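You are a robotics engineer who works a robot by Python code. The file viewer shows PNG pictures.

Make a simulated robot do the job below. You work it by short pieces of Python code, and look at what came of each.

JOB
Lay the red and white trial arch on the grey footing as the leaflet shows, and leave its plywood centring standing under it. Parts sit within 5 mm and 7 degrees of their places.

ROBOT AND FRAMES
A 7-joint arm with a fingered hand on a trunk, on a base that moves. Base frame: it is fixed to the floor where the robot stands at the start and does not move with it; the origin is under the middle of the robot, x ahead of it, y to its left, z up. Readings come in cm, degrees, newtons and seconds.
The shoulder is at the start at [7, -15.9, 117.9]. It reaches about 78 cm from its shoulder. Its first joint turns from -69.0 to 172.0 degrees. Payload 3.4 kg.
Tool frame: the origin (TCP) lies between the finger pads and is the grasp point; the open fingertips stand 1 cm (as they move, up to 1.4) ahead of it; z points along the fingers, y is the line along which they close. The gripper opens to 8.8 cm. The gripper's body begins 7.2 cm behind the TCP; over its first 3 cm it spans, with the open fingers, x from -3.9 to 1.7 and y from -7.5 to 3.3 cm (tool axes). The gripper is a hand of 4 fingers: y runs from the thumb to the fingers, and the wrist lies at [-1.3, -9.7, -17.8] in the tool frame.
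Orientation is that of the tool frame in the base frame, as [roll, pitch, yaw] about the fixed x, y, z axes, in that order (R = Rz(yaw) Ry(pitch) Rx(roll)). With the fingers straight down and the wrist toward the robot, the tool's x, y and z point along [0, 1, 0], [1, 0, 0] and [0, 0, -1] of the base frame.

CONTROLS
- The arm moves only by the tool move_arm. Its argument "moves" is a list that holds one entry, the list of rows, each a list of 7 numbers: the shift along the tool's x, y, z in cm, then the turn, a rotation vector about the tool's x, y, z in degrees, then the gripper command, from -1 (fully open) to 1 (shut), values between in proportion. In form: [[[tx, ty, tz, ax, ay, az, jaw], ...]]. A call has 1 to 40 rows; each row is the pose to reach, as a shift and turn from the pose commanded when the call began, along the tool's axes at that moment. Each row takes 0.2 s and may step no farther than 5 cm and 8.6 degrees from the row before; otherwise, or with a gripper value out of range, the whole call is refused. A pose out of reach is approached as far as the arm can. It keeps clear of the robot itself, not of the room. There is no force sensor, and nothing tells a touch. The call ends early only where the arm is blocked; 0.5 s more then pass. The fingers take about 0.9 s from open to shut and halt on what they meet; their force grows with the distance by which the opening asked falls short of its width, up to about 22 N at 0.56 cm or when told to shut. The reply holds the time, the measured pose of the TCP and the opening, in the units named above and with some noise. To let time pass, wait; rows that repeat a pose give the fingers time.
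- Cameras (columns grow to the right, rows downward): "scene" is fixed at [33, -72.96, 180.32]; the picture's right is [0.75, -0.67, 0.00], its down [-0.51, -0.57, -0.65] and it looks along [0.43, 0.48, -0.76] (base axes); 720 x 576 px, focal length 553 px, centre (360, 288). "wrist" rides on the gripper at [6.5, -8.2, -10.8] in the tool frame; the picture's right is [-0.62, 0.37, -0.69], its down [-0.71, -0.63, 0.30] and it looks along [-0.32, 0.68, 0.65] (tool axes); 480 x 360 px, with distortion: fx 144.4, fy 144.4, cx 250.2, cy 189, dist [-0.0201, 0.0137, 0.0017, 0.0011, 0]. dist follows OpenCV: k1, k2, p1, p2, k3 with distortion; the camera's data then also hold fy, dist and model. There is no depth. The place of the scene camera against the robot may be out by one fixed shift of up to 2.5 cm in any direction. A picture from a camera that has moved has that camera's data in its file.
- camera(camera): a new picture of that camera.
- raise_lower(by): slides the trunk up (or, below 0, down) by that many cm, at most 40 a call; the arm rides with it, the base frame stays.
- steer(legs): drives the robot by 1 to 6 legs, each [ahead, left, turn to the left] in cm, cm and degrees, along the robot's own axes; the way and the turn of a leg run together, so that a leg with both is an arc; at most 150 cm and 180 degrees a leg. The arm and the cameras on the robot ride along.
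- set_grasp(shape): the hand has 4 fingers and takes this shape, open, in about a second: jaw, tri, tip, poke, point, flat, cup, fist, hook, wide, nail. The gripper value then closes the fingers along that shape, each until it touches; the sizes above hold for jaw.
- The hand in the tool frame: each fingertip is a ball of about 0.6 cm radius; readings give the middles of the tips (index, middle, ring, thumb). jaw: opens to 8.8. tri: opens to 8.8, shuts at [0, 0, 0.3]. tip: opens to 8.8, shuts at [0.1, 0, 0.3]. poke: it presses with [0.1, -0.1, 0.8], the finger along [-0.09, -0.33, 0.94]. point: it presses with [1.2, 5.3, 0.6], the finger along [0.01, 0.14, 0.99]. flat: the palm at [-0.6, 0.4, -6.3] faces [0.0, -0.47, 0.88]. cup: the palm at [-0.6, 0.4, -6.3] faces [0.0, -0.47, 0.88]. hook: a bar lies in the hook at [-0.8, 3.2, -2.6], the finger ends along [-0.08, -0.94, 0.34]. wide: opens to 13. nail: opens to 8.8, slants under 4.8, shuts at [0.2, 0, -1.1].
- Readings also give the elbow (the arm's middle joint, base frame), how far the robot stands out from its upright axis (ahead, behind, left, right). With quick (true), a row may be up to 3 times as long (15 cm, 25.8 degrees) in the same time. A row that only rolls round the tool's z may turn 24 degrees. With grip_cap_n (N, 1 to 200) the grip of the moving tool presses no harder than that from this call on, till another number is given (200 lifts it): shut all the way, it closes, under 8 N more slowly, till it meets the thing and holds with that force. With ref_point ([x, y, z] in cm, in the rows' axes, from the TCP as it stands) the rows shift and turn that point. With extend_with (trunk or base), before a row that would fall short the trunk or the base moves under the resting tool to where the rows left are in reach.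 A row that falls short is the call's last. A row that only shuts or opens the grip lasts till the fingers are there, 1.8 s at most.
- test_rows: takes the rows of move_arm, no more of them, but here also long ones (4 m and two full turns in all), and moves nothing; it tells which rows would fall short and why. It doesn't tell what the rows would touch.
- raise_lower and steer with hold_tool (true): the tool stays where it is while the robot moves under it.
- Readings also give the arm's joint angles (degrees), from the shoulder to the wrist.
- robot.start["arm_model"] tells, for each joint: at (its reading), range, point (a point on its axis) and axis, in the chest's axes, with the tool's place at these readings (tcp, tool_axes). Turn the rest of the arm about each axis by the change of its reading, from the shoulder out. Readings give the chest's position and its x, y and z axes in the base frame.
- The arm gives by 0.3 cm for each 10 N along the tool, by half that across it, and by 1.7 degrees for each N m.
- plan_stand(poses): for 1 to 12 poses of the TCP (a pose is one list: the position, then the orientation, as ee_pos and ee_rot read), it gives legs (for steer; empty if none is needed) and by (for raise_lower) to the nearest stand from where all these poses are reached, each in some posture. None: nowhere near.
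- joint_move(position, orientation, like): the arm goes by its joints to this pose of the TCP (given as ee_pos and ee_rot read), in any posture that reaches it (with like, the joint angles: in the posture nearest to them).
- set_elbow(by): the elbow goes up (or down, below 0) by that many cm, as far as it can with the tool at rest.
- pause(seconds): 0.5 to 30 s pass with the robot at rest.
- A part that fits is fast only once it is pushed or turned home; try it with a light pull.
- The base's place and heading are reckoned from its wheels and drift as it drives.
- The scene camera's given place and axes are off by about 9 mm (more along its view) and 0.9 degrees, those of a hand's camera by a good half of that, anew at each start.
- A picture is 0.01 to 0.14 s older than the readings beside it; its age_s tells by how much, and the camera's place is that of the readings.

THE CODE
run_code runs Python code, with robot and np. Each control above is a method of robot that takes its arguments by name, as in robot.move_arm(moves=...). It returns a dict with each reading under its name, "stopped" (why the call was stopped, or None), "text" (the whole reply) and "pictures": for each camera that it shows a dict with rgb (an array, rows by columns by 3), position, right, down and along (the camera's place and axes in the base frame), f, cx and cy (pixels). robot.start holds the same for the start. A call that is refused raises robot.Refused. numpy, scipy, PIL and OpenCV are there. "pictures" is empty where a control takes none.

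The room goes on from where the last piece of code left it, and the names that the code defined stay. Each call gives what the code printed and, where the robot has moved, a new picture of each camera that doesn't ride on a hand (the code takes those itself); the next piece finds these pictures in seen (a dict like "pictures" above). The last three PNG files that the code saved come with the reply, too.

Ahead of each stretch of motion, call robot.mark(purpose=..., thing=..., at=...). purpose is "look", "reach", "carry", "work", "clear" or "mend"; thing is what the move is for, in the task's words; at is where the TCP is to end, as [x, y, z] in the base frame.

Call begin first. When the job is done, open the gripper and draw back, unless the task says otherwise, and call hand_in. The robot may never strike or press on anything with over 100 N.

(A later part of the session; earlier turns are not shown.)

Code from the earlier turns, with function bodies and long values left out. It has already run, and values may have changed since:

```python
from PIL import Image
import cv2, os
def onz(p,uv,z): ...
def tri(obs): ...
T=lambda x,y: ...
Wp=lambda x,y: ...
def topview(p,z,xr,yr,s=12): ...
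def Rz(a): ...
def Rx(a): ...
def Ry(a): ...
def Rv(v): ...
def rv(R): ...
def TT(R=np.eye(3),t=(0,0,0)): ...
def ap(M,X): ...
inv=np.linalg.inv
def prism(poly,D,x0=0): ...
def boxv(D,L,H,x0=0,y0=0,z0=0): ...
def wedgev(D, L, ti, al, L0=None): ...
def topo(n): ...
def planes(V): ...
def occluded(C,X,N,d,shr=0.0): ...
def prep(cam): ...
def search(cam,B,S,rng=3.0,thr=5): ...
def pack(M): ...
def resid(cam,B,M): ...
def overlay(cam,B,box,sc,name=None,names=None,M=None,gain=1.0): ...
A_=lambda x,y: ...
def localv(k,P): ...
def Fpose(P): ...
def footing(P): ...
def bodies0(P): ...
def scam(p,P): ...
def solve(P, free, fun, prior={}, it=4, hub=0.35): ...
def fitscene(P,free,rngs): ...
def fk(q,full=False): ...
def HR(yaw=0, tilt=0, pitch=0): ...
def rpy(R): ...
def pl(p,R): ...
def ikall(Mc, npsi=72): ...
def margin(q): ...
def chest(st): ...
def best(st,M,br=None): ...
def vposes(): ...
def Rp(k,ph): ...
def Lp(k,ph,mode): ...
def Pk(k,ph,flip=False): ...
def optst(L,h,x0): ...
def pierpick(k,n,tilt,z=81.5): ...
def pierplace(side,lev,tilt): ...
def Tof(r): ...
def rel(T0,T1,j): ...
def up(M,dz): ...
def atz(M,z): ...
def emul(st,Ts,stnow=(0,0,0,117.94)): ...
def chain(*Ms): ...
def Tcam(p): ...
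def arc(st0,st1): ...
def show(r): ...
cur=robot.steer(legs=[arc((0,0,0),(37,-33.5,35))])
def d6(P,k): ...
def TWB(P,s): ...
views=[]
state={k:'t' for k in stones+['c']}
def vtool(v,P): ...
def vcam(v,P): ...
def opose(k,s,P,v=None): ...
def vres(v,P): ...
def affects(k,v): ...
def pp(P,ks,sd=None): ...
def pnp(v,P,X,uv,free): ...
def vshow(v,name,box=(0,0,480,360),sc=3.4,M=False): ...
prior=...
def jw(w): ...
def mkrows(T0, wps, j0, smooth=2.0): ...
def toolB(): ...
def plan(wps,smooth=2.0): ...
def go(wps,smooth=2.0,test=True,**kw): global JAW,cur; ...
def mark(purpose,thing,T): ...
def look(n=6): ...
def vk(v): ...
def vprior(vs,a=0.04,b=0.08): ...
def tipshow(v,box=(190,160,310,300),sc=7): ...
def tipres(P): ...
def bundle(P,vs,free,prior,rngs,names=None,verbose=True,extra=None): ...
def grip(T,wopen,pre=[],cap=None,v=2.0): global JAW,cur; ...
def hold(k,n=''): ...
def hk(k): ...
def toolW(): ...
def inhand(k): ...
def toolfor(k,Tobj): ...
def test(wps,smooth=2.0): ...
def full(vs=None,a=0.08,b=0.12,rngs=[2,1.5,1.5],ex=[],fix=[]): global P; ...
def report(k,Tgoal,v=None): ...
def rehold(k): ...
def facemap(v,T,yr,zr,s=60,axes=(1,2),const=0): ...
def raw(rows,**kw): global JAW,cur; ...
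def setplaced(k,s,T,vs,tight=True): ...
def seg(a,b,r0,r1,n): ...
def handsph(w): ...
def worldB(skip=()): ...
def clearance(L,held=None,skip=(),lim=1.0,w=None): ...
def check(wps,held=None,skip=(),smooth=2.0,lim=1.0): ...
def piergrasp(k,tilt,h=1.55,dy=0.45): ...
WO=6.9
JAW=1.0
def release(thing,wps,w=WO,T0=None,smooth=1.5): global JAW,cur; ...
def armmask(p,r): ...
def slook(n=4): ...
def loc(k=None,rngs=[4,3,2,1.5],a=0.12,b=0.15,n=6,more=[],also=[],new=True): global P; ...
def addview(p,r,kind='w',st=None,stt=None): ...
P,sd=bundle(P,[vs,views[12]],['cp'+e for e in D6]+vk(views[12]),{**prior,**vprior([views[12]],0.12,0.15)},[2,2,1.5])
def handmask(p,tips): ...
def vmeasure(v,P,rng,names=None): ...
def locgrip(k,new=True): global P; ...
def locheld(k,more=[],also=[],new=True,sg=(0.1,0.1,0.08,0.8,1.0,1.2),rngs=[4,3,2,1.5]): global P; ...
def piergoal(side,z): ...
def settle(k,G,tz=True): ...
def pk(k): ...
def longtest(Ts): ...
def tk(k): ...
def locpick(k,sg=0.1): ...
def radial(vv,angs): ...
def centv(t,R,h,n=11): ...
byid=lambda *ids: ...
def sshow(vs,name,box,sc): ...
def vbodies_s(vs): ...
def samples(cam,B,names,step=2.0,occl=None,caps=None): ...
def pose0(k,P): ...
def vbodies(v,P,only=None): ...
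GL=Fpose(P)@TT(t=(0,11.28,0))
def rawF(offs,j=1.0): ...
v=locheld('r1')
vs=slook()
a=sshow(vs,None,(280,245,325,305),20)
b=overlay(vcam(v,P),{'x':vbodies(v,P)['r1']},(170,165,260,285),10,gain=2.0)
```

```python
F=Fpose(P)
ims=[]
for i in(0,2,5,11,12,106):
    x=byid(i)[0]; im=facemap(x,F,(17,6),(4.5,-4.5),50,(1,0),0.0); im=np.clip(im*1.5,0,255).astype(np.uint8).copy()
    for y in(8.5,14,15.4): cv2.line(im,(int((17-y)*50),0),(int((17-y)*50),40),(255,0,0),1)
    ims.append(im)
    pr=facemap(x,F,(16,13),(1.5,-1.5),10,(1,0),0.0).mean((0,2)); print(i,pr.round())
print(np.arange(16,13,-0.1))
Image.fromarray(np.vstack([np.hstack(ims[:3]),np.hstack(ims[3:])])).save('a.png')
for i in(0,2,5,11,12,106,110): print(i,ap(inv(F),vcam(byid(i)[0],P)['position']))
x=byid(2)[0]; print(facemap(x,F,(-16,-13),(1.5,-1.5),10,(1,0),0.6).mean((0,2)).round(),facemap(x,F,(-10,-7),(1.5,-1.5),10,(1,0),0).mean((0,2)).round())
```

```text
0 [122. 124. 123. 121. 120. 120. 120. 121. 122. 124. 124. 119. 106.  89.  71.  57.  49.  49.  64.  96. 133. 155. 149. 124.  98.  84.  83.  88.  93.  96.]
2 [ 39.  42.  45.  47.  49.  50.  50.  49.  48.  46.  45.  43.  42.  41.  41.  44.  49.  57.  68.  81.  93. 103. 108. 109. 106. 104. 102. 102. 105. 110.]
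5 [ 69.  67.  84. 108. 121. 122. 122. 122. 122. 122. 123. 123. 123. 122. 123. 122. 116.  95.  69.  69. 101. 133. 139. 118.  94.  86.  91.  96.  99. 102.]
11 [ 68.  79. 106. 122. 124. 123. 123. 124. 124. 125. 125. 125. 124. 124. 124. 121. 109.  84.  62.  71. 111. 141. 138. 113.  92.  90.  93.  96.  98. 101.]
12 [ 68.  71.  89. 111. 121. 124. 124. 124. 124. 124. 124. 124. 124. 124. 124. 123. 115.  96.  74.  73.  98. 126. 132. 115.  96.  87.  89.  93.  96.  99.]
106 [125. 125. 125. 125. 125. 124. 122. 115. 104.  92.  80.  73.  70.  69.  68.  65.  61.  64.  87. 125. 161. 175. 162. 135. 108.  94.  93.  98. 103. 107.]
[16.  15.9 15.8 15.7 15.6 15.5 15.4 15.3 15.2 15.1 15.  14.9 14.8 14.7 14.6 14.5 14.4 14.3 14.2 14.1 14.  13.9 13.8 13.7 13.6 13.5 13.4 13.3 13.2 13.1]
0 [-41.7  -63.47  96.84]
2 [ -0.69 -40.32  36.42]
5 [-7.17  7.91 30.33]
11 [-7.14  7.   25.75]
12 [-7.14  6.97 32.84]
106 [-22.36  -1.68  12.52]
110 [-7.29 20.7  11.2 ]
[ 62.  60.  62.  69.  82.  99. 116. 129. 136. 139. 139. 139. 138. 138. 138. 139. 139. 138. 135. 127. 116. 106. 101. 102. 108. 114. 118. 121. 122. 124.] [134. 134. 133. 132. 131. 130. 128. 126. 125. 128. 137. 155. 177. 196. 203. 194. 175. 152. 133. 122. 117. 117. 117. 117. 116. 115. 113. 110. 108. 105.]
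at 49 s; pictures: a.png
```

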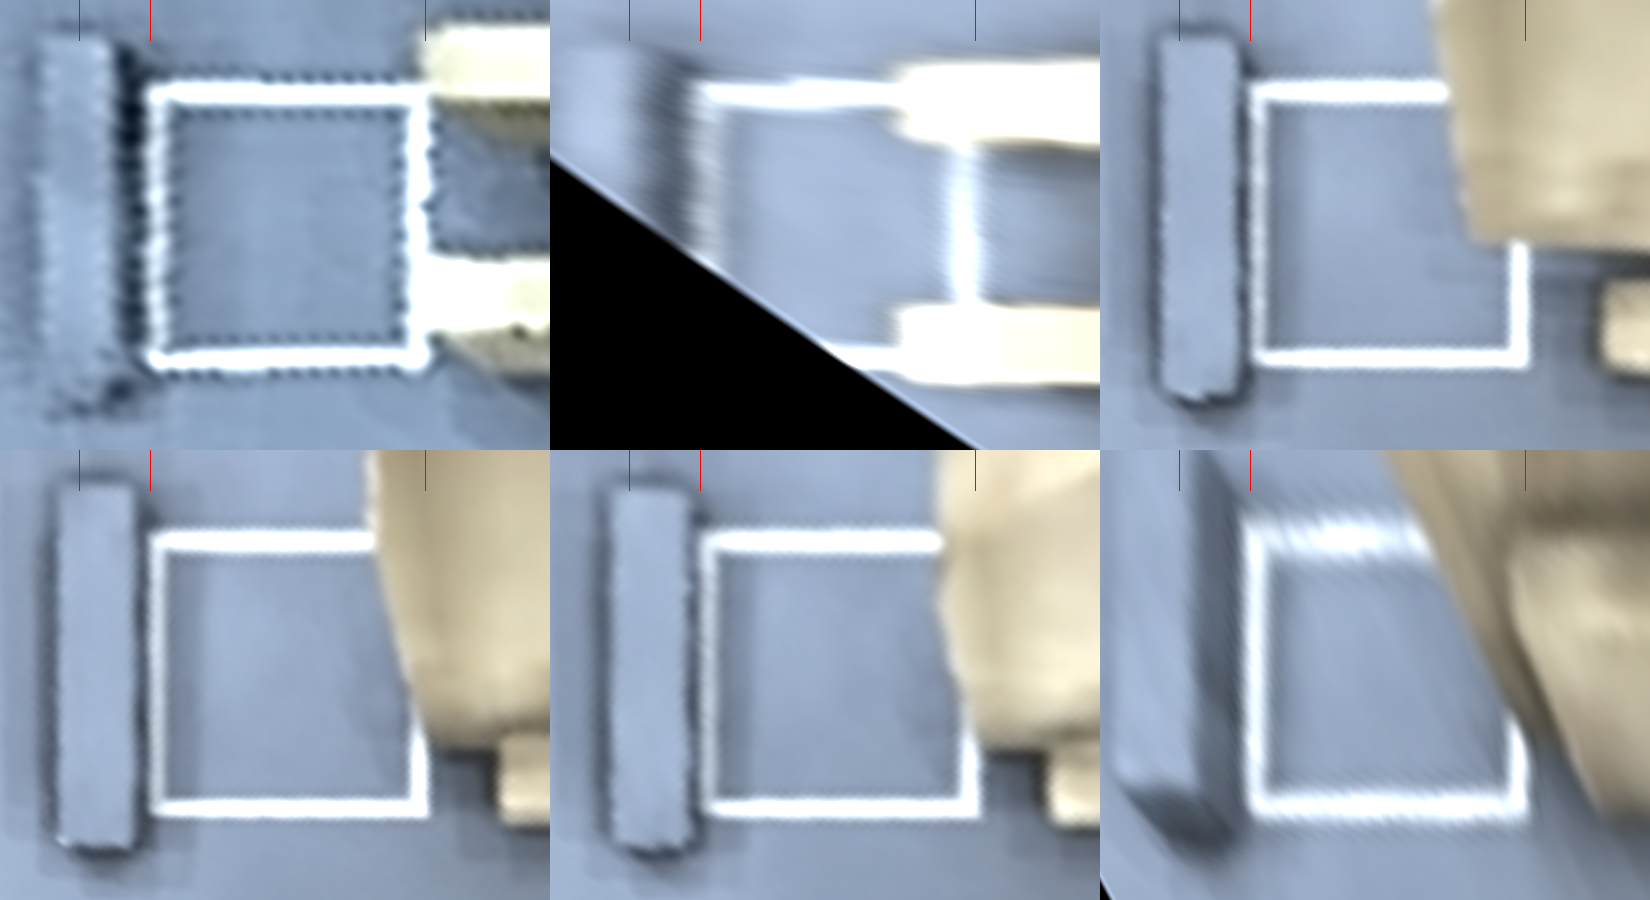

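```python
rawF([(0,0,0.6),(0,-0.05,0.8),(0,-0.15,0.8)])
v=locheld('r1'); report('r1',GL)
vs=slook(); vs['cam'].pop('mask')
a=sshow(vs,None,(280,245,325,305),20)
b=overlay(vcam(v,P),{'x':vbodies(v,P)['r1']},(170,165,260,285),10,gain=2.0)
Image.fromarray(np.hstack([a,b])).save('a.png')
```

```text
None 50.2 [78.36, 0.65, 86.54] [179.8, 12.4, 87.4] 4.9 [98.1, -7.2, 49.8, 69.8, -98.3, -79.4, 113.3] el [70.86, -21.62, 119.71] [36.77, -32.97, 35.5] [36.98, -32.9, 117.67]
mad [('v114', 508, 0.2)]
v114.x=-0.03(0.01) v114.y=0.09(0.01) v114.z=0.06(0.02) v114.rx=0.01(0.11) v114.ry=-0.04(0.06) v114.rz=-0.14(0.03) r1h5.x=-0.09(0.04) r1h5.y=0.12(0.04) r1h5.z=-0.03(0.05) r1h5.rx=-0.22(0.64) r1h5.ry=-0.35(0.77) r1h5.rz=0.02(0.68)
r1 from goal [-0.13 -0.13  0.85] [ 0.27 -0.25  0.01]
at 50 s; pictures: scene, a.png
```

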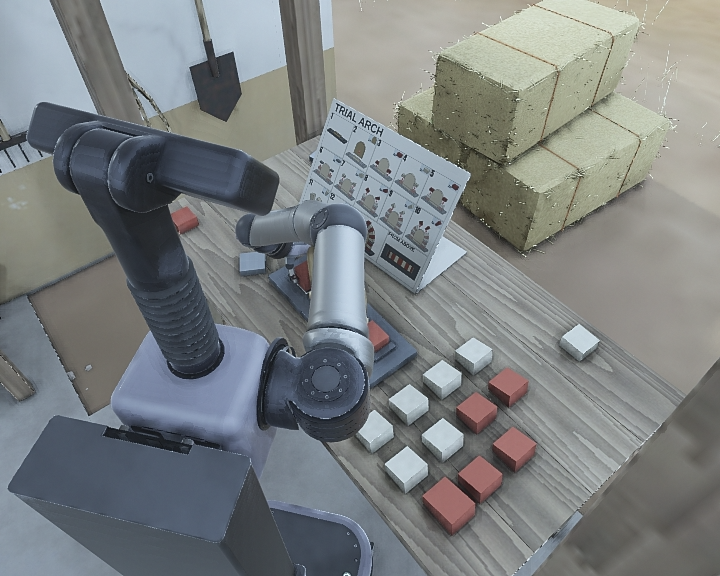

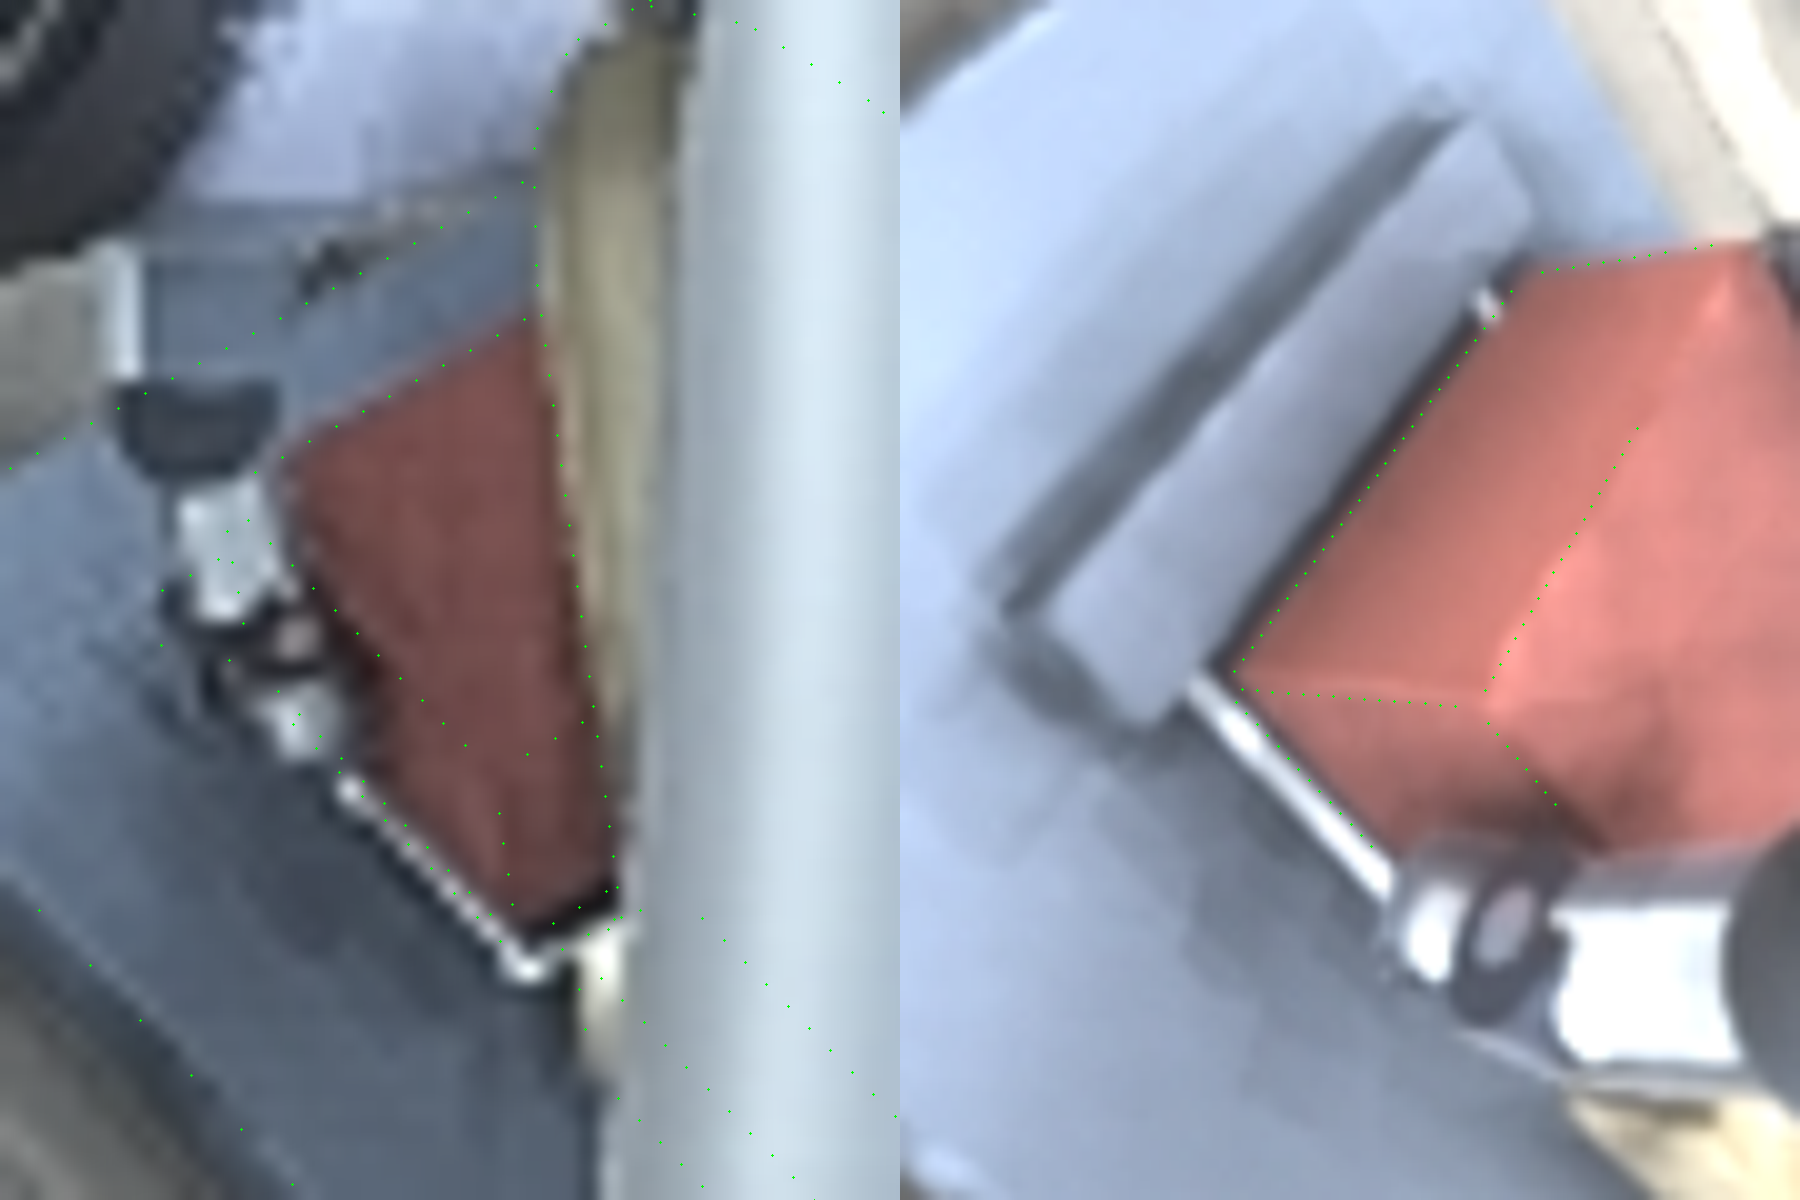

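```python
mark('carry','red pier block',toolfor('r1',GL))
rawF([(0.05,0,-0.3),(0.08,0,-0.6),(0.08,0.03,-0.85)])
v=locheld('r1'); report('r1',GL)
vs=slook(); vs['cam'].pop('mask')
a=sshow(vs,None,(280,245,325,305),20)
b=overlay(vcam(v,P),{'x':vbodies(v,P)['r1']},(170,165,260,285),10,gain=2.0)
Image.fromarray(np.hstack([a,b])).save('a.png')
```

```text
None 51.2 [78.42, 0.47, 85.78] [179.8, 12.4, 87.4] 4.9 [97.0, -7.7, 49.0, 68.6, -98.7, -78.7, 113.4] el [70.92, -21.39, 119.23] [36.77, -32.97, 35.5] [36.95, -32.95, 117.67]
mad [('v116', 461, 0.21)]
v116.x=-0.10(0.01) v116.y=0.08(0.01) v116.z=0.01(0.02) v116.rx=0.01(0.11) v116.ry=-0.04(0.06) v116.rz=-0.01(0.03) r1h6.x=-0.05(0.04) r1h6.y=0.06(0.05) r1h6.z=0.04(0.05) r1h6.rx=-0.33(0.64) r1h6.ry=-0.62(0.88) r1h6.rz=0.19(0.79)
r1 from goal [-0.08 -0.11  0.06] [-0.06 -0.89  0.2 ]
at 51 s; pictures: scene, a.png
```

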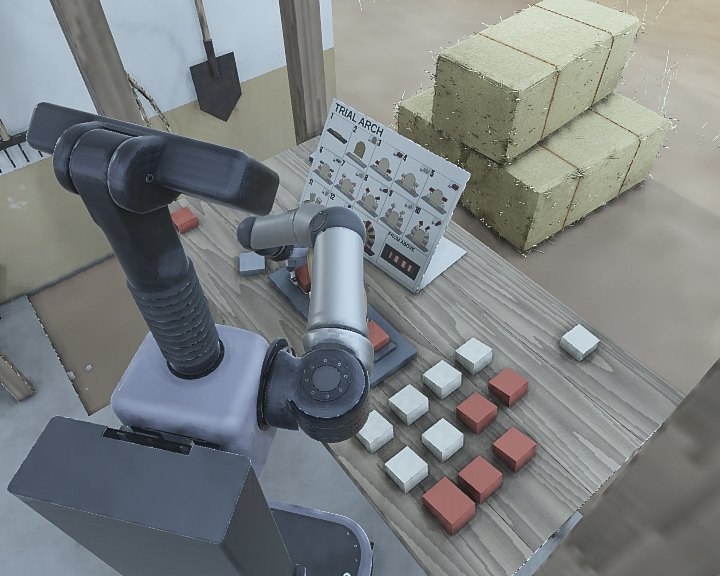

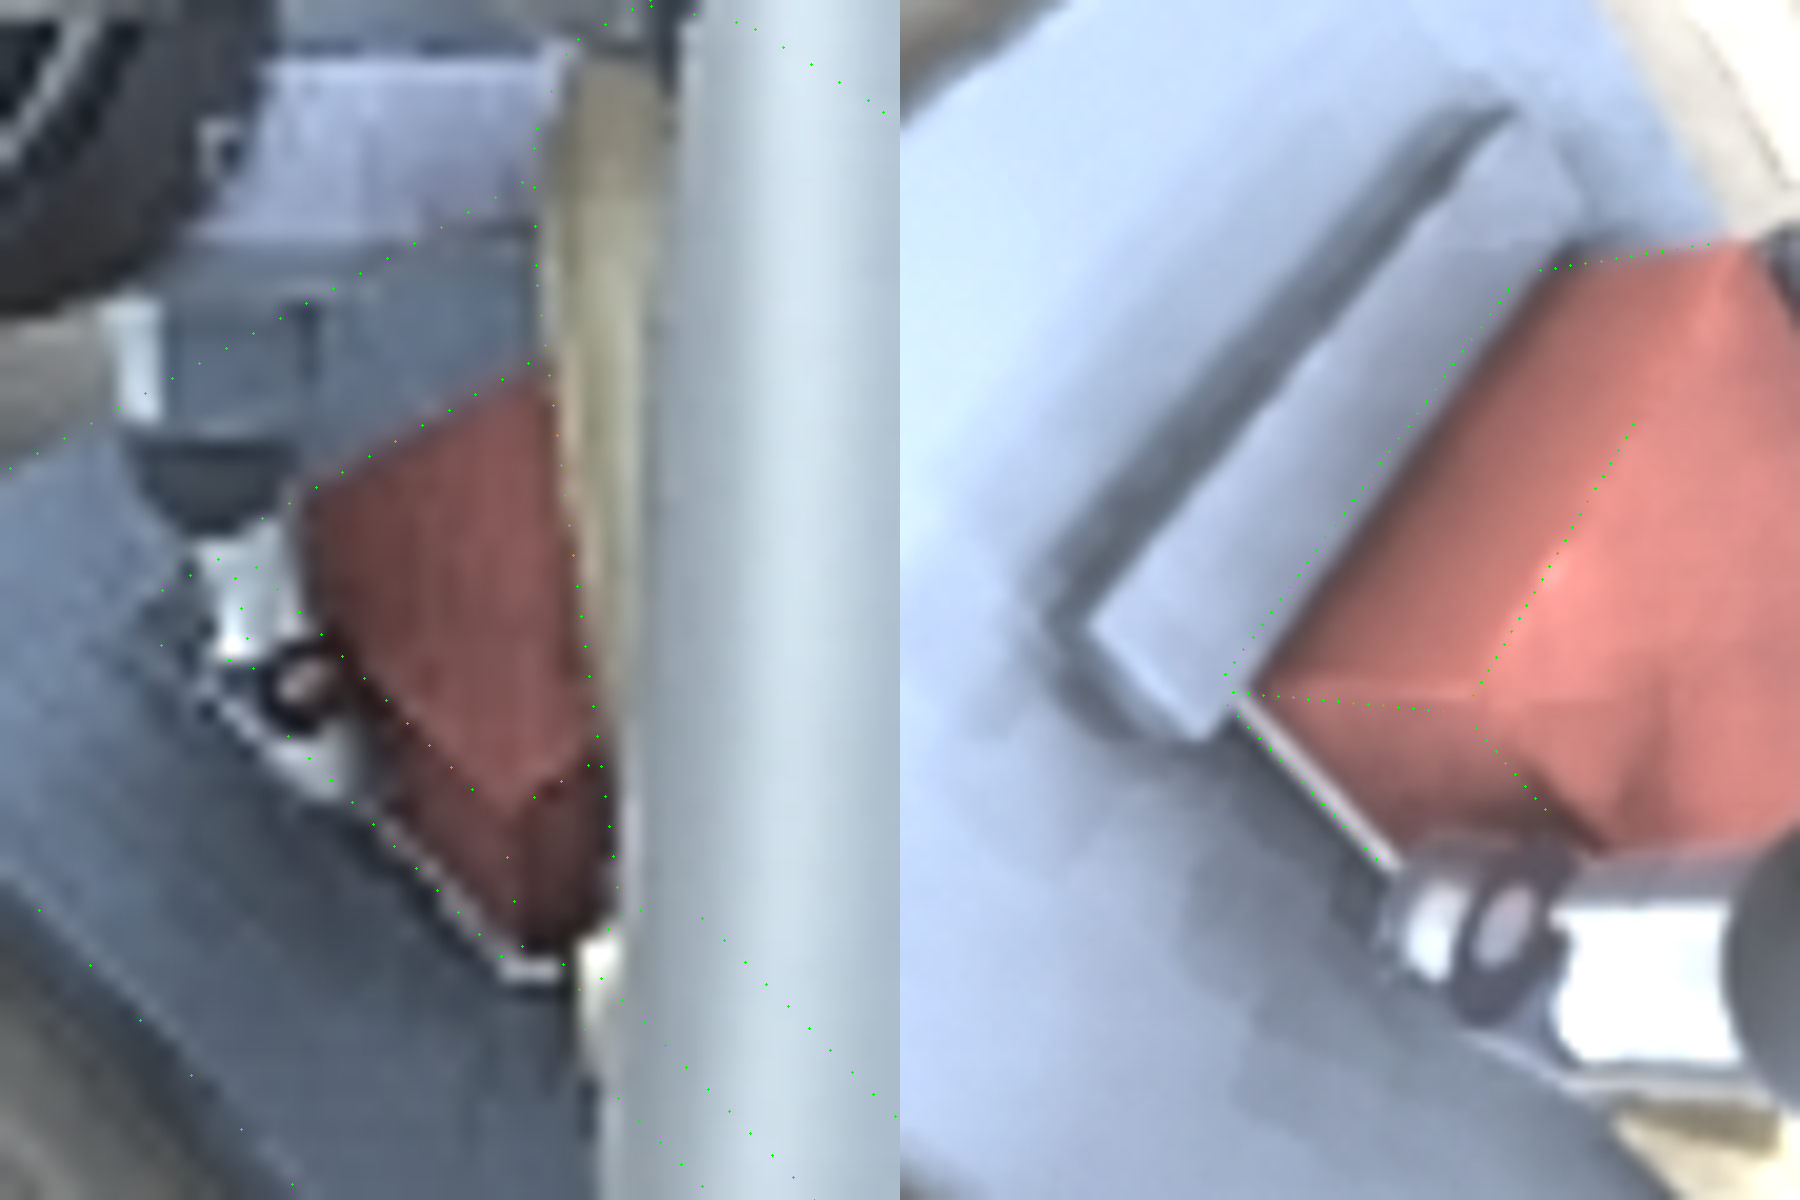

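```python
settle('r1',GL); 
T0=toolW(); Tl=T0.copy(); Tl[:3,3]+=[0,1.2,7]
def release(thing,wps,w=WO,T0=None,smooth=1.5,pre=None):
    global cur,JAW
    T0=toolW() if T0 is None else T0
    L=mkrows(T0 if pre is None else pre,wps,jw(w),smooth)
    rows=([[0,0,0,0,0,0,jw(w)]] if pre is None else [rel(T0,pre,1.0),rel(T0,pre,jw(w))])+[rel(T0,T,j) for T,j in L]
    t=robot.test_rows(moves=[rows])['text'].split('\n')[0]
    if 'every row' not in t: raise RuntimeError(t)
    c=clearance([(T0,jw(w))]+L,lim=0.3); print('clear',c)
    mark('clear',thing,wps[-1][0]); raw(rows)
release('red pier block',[(Tl,jw(WO),2.0)],pre=up(T0,-0.12))
v=loc(more=pk('r1')); report('r1',GL); vshow(v,'a.png',(60,70,360,330),5)
Tg=piergrasp('w1',8,1.7); T0=toolW()
for x,yaw in[(80,0),(84,0),(84,12),(87,5)]:
    wps=[(TT(HR(-3,-8),(x-2,1.5,103.5)),jw(WO),4),(TT(HR(yaw,0),(x+3,-18,104)),jw(WO),4.5),(TT(HR(yaw/2,5),(97,-37,97)),jw(WO),4.5),(up(Tg,7),jw(WO),4.5),(up(Tg,3.6),jw(WO),2.5)]
    check(wps,lim=1.5)
```

```text
clear {}
None 53.8 [78.53, 1.67, 92.77] [179.6, 12.2, 87.3] 6.87 [104.6, -6.7, 53.7, 69.8, -94.2, -83.5, 108.5] el [70.26, -21.62, 123.01] [36.77, -32.97, 35.5] [36.89, -33.03, 117.74]
mad [('v118', 502, 0.18)]
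v118.x=0.04(0.02) v118.y=0.16(0.01) v118.z=0.10(0.04) v118.rx=-0.05(0.09) v118.ry=-0.06(0.07) v118.rz=-0.06(0.03) r1p.x=0.00(0.04) r1p.y=-0.09(0.04) r1p.z=0.00(0.03) r1p.rx=0.00(0.15) r1p.ry=0.01(0.15) r1p.rz=-0.44(0.68)
r1 from goal [ 0.   -0.09  0.  ] [ 0.    0.01 -0.44]
22 every row is in reach
   {('tip', 'w1'): (1.33, 21)}
21 every row is in reach
   {('tip', 'w1'): (1.33, 20)}
21 every row is in reach
   {('tip', 'w1'): (1.33, 20)}
21 every row is in reach
   {('tip', 'w1'): (1.33, 20)}
at 54 s; pictures: scene, a.png
```

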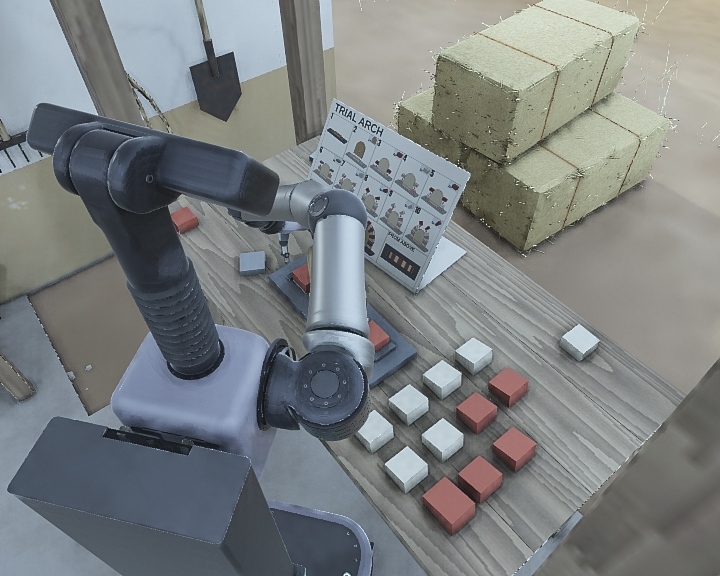

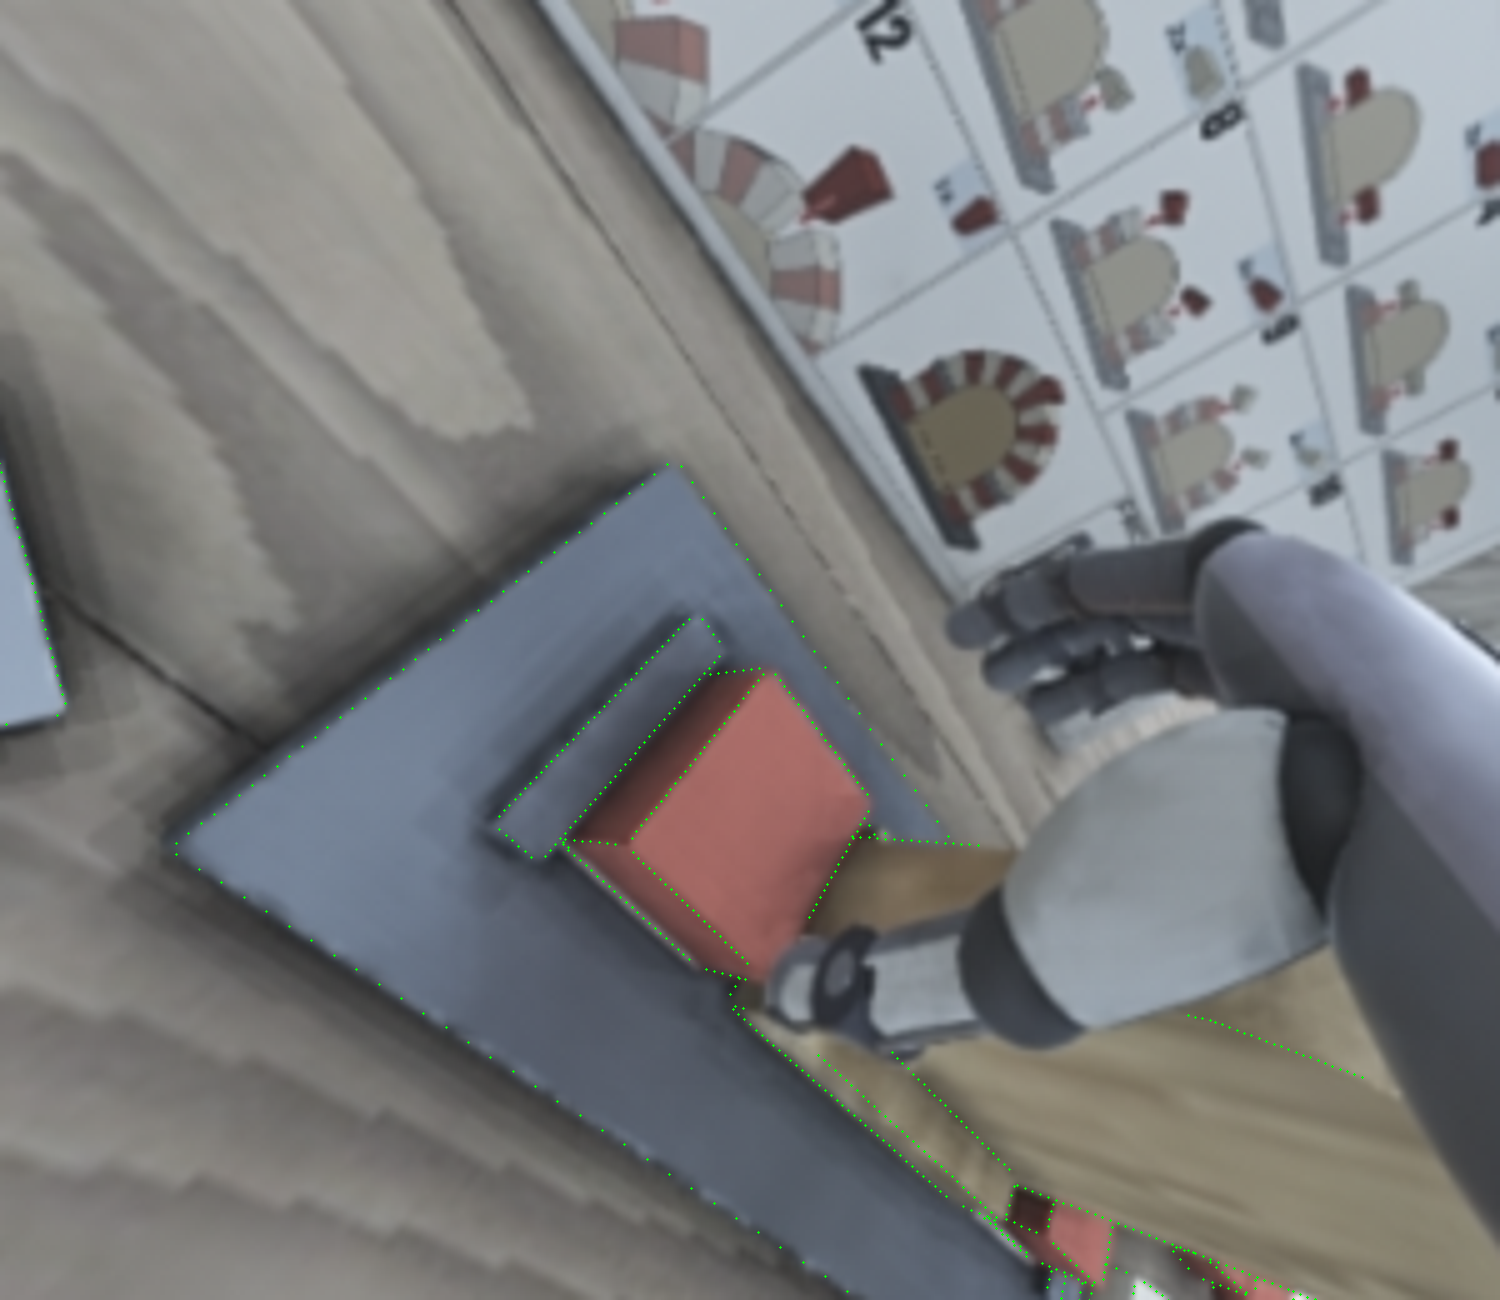

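```python
mark('reach','white pier block',Tg)
go([(TT(HR(-3,-8),(81,1,103.3)),jw(WO),4),(TT(HR(0,0),(87,-18,103.6)),jw(WO),4.5),(TT(HR(0,5),(97,-37,97)),jw(WO),4.5),(up(Tg,7),jw(WO),4.5),(up(Tg,3.6),jw(WO),2.5)])
vs=slook()
v=locpick('w1'); vshow(v,'b.png')
Tg=piergrasp('w1',8,1.7); print('to go',(inv(toolW())@Tg)[:3,3])
P,sd=bundle(P,[vs],pk('c')+pk('r1')+pk('r3'),prior,[2,1.5]); pp(P,pk('c')+pk('r1')+pk('r3'),sd)
sshow(vs,'a.png',(260,225,425,395),8);
```

```text
21 rows; None 59.2 [109.33, -51.63, 87.35] [-179.7, -8.1, 85.2] 6.88 [115.6, 75.2, 26.5, 66.4, -82.5, -22.2, 36.8] el [74.0, -58.99, 119.26] [36.77, -32.97, 35.5] [37.02, -33.16, 117.94]
  off [-0.13 -0.19 -0.06] [0.35 0.09 0.03]
mad [('v120', 86, 0.18)]
v120.x=-0.02(0.08) v120.y=0.01(0.08) v120.z=-0.02(0.07) v120.rx=-0.00(0.15) v120.ry=0.02(0.15) v120.rz=-0.01(0.15) w1.x=110.59(0.08) w1.y=-52.71(0.08) w1.a=-5.03(0.56)
to go [-0.34  0.2   3.64]
mad [('v119', 852, 0.14)]
cp.x=0.04(0.11) cp.y=-0.05(0.09) cp.z=0.00(0.02) cp.rx=-0.00(0.08) cp.ry=0.05(0.36) cp.rz=0.14(0.31) r1p.x=-0.08(0.07) r1p.y=-0.09(0.08) r1p.z=0.00(0.03) r1p.rx=-0.00(0.15) r1p.ry=0.00(0.15) r1p.rz=0.07(1.23) r3p.x=0.12(0.07) r3p.y=0.07(0.08) r3p.z=0.00(0.03) r3p.rx=0.00(0.15) r3p.ry=0.00(0.15) r3p.rz=0.01(1.28)
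at 59 s; pictures: scene, b.png, a.png
```

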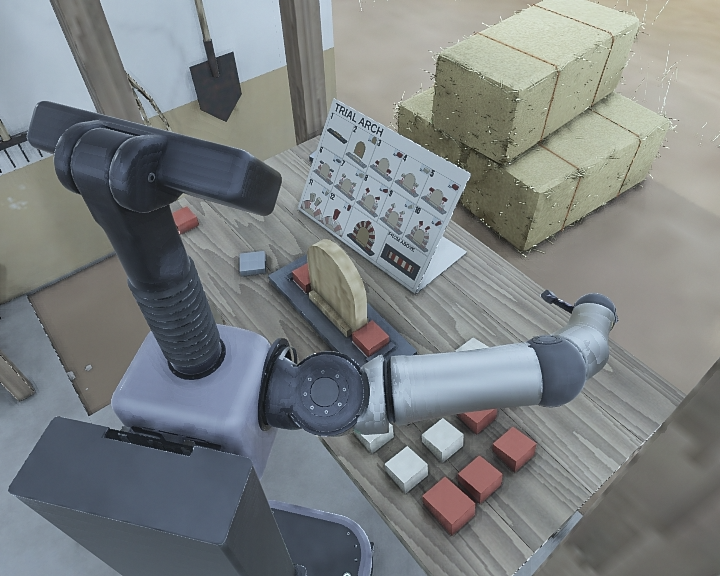

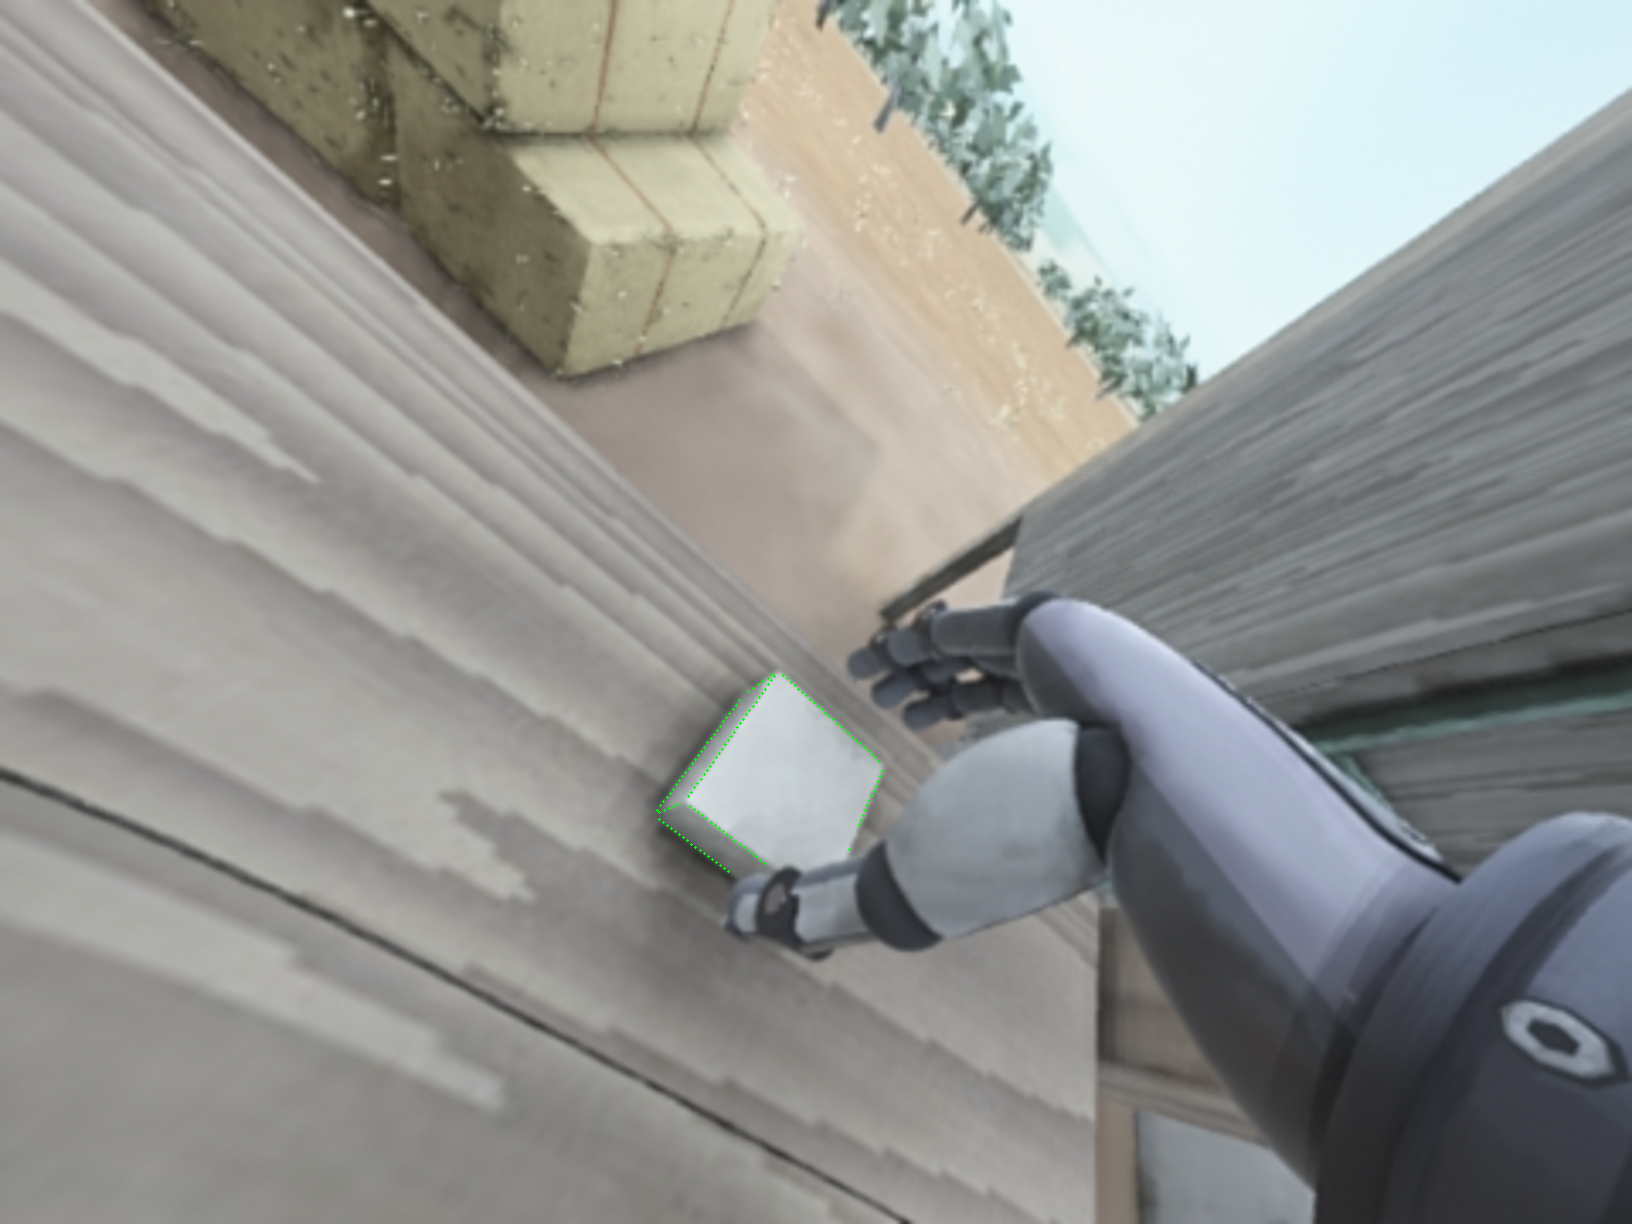

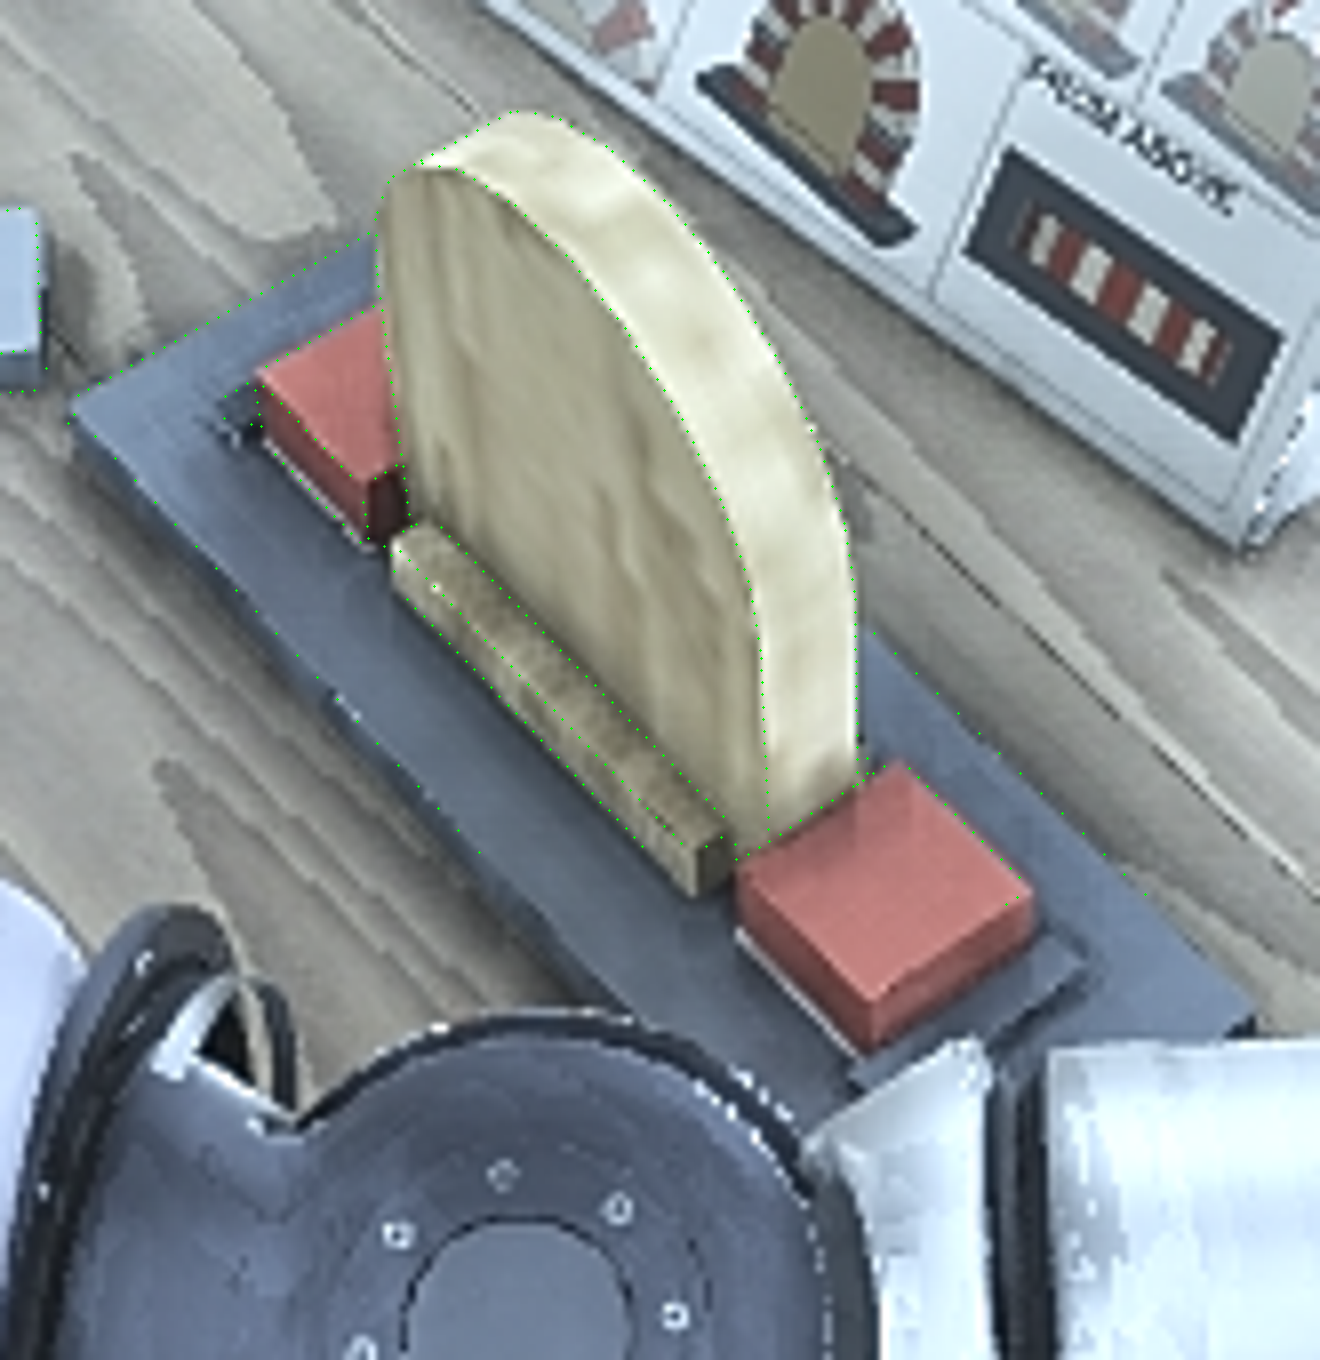

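```python
def locgrip(k,new=True):
    global P
    v=look() if new else views[-1]
    state[k]='t'; v['state'][k]='t'
    try: P,sd=bundle(P,[v],vk(v),vprior([v],0.12,0.15),[3,2],names=[n for n in vbodies(v,P) if n!=k],verbose=False)
    except ValueError: pass
    hold(k); v['state'][k]=state[k]
    pr={**vprior([v],0.12,0.15),**{kk:(0,s) for kk,s in zip(hk(k),[0.3,0.3,0.05,0.4,0.6,3])}}
    P,sd=bundle(P,[v],vk(v)+hk(k),pr,[3,2,1.5]); pp(P,vk(v)+hk(k),sd); return v
mark('reach','white pier block',Tg)
grip(Tg,WO,v=1.6); v=locgrip('w1'); vshow(v,'a.png',(120,140,360,330),5)
G=Fpose(P)@TT(t=(0.03,-11.27,3.0)); T0=toolW(); Tf=toolfor('w1',G)
def at(k,G,*t): return toolfor(k,G@TT(t=t))
wps=[(up(T0,5.5),1,2.5),(at('w1',G,14,-11,3),1,4.5),(at('w1',G,3,-4.4,2.2),1,3.5),(at('w1',G,0,-0.4,1.1),1,1.6)]
check(wps,held='w1',lim=1.5)
```

```text
None 62.0 [109.67, -51.12, 83.65] [-180.0, -7.8, 84.7] 4.97 [104.2, 70.0, 28.1, 61.7, -75.3, -15.1, 36.4] el [75.84, -56.79, 118.23] [36.77, -32.97, 35.5] [37.02, -33.15, 117.94]
[[0.49, 3.0, 0.35], [-1.02, 3.04, 0.31], [-2.25, 2.96, -0.01], [0.09, -3.16, 0.35]]
  off [0.16 0.05 0.12] [-0.04 -0.15  0.05]
mad [('v121', 131, 0.19)]
v121.x=-0.00(0.12) v121.y=-0.00(0.12) v121.z=-0.00(0.12) v121.rx=-0.00(0.15) v121.ry=-0.00(0.15) v121.rz=-0.00(0.15) w1h.x=-0.14(0.04) w1h.y=0.08(0.02) w1h.z=-0.03(0.04) w1h.rx=-0.30(0.32) w1h.ry=0.28(0.41) w1h.rz=-1.15(0.46)
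17 every row is in reach
   {('tip', 'table'): (0.66, 0), ('HELD', 'table'): (-0.0, 0), ('HELD', 'r3'): (1.13, 16), ('HELD', 'c'): (0.52, 16), ('tip', 'c'): (1.45, 16)}
at 62 s; pictures: scene, a.png
```

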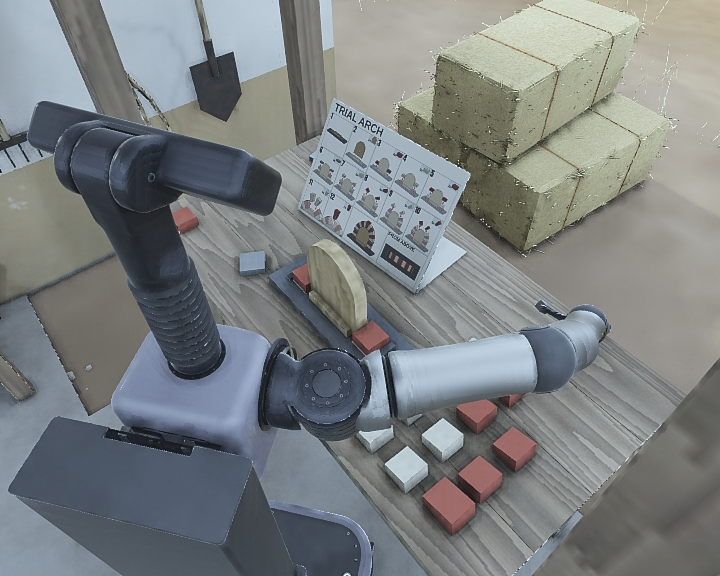

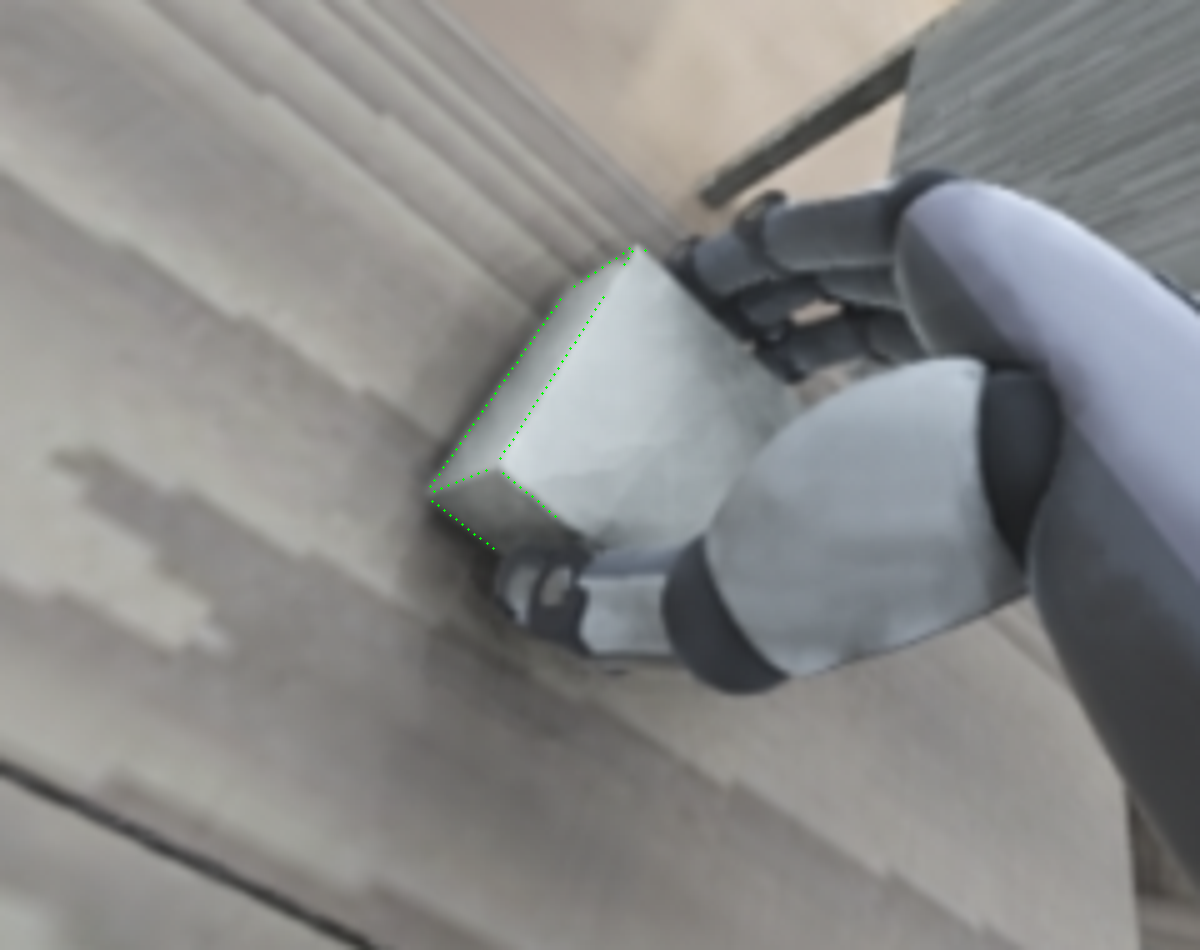

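```python
mark('carry','white pier block',Tf)
go(wps); v=locheld('w1',sg=(0.12,0.12,0.12,0.8,1,1.2)); report('w1',G); vshow(v,'a.png',(100,110,360,330),5);
```

```text
17 rows; None 65.9 [77.02, -22.05, 89.64] [179.5, -7.8, 87.3] 4.98 [113.4, 46.9, 38.9, 140.0, -139.8, -79.3, 144.6] el [78.75, -46.44, 124.04] [36.77, -32.97, 35.5] [37.03, -33.08, 117.79]
  off [ 0.15  0.01 -0.02] [-0.29 -0.13  0.19]
mad [('v122', 608, 0.24)]
v122.x=-0.12(0.01) v122.y=0.02(0.01) v122.z=0.02(0.01) v122.rx=0.08(0.12) v122.ry=-0.10(0.03) v122.rz=0.08(0.03) w1h2.x=0.01(0.05) w1h2.y=-0.09(0.04) w1h2.z=-0.06(0.07) w1h2.rx=1.03(0.53) w1h2.ry=-0.06(0.58) w1h2.rz=-0.48(0.77)
w1 from goal [ 0.04 -0.47  1.05] [ 0.8  -0.24 -0.77]
at 66 s; pictures: scene, a.png
```

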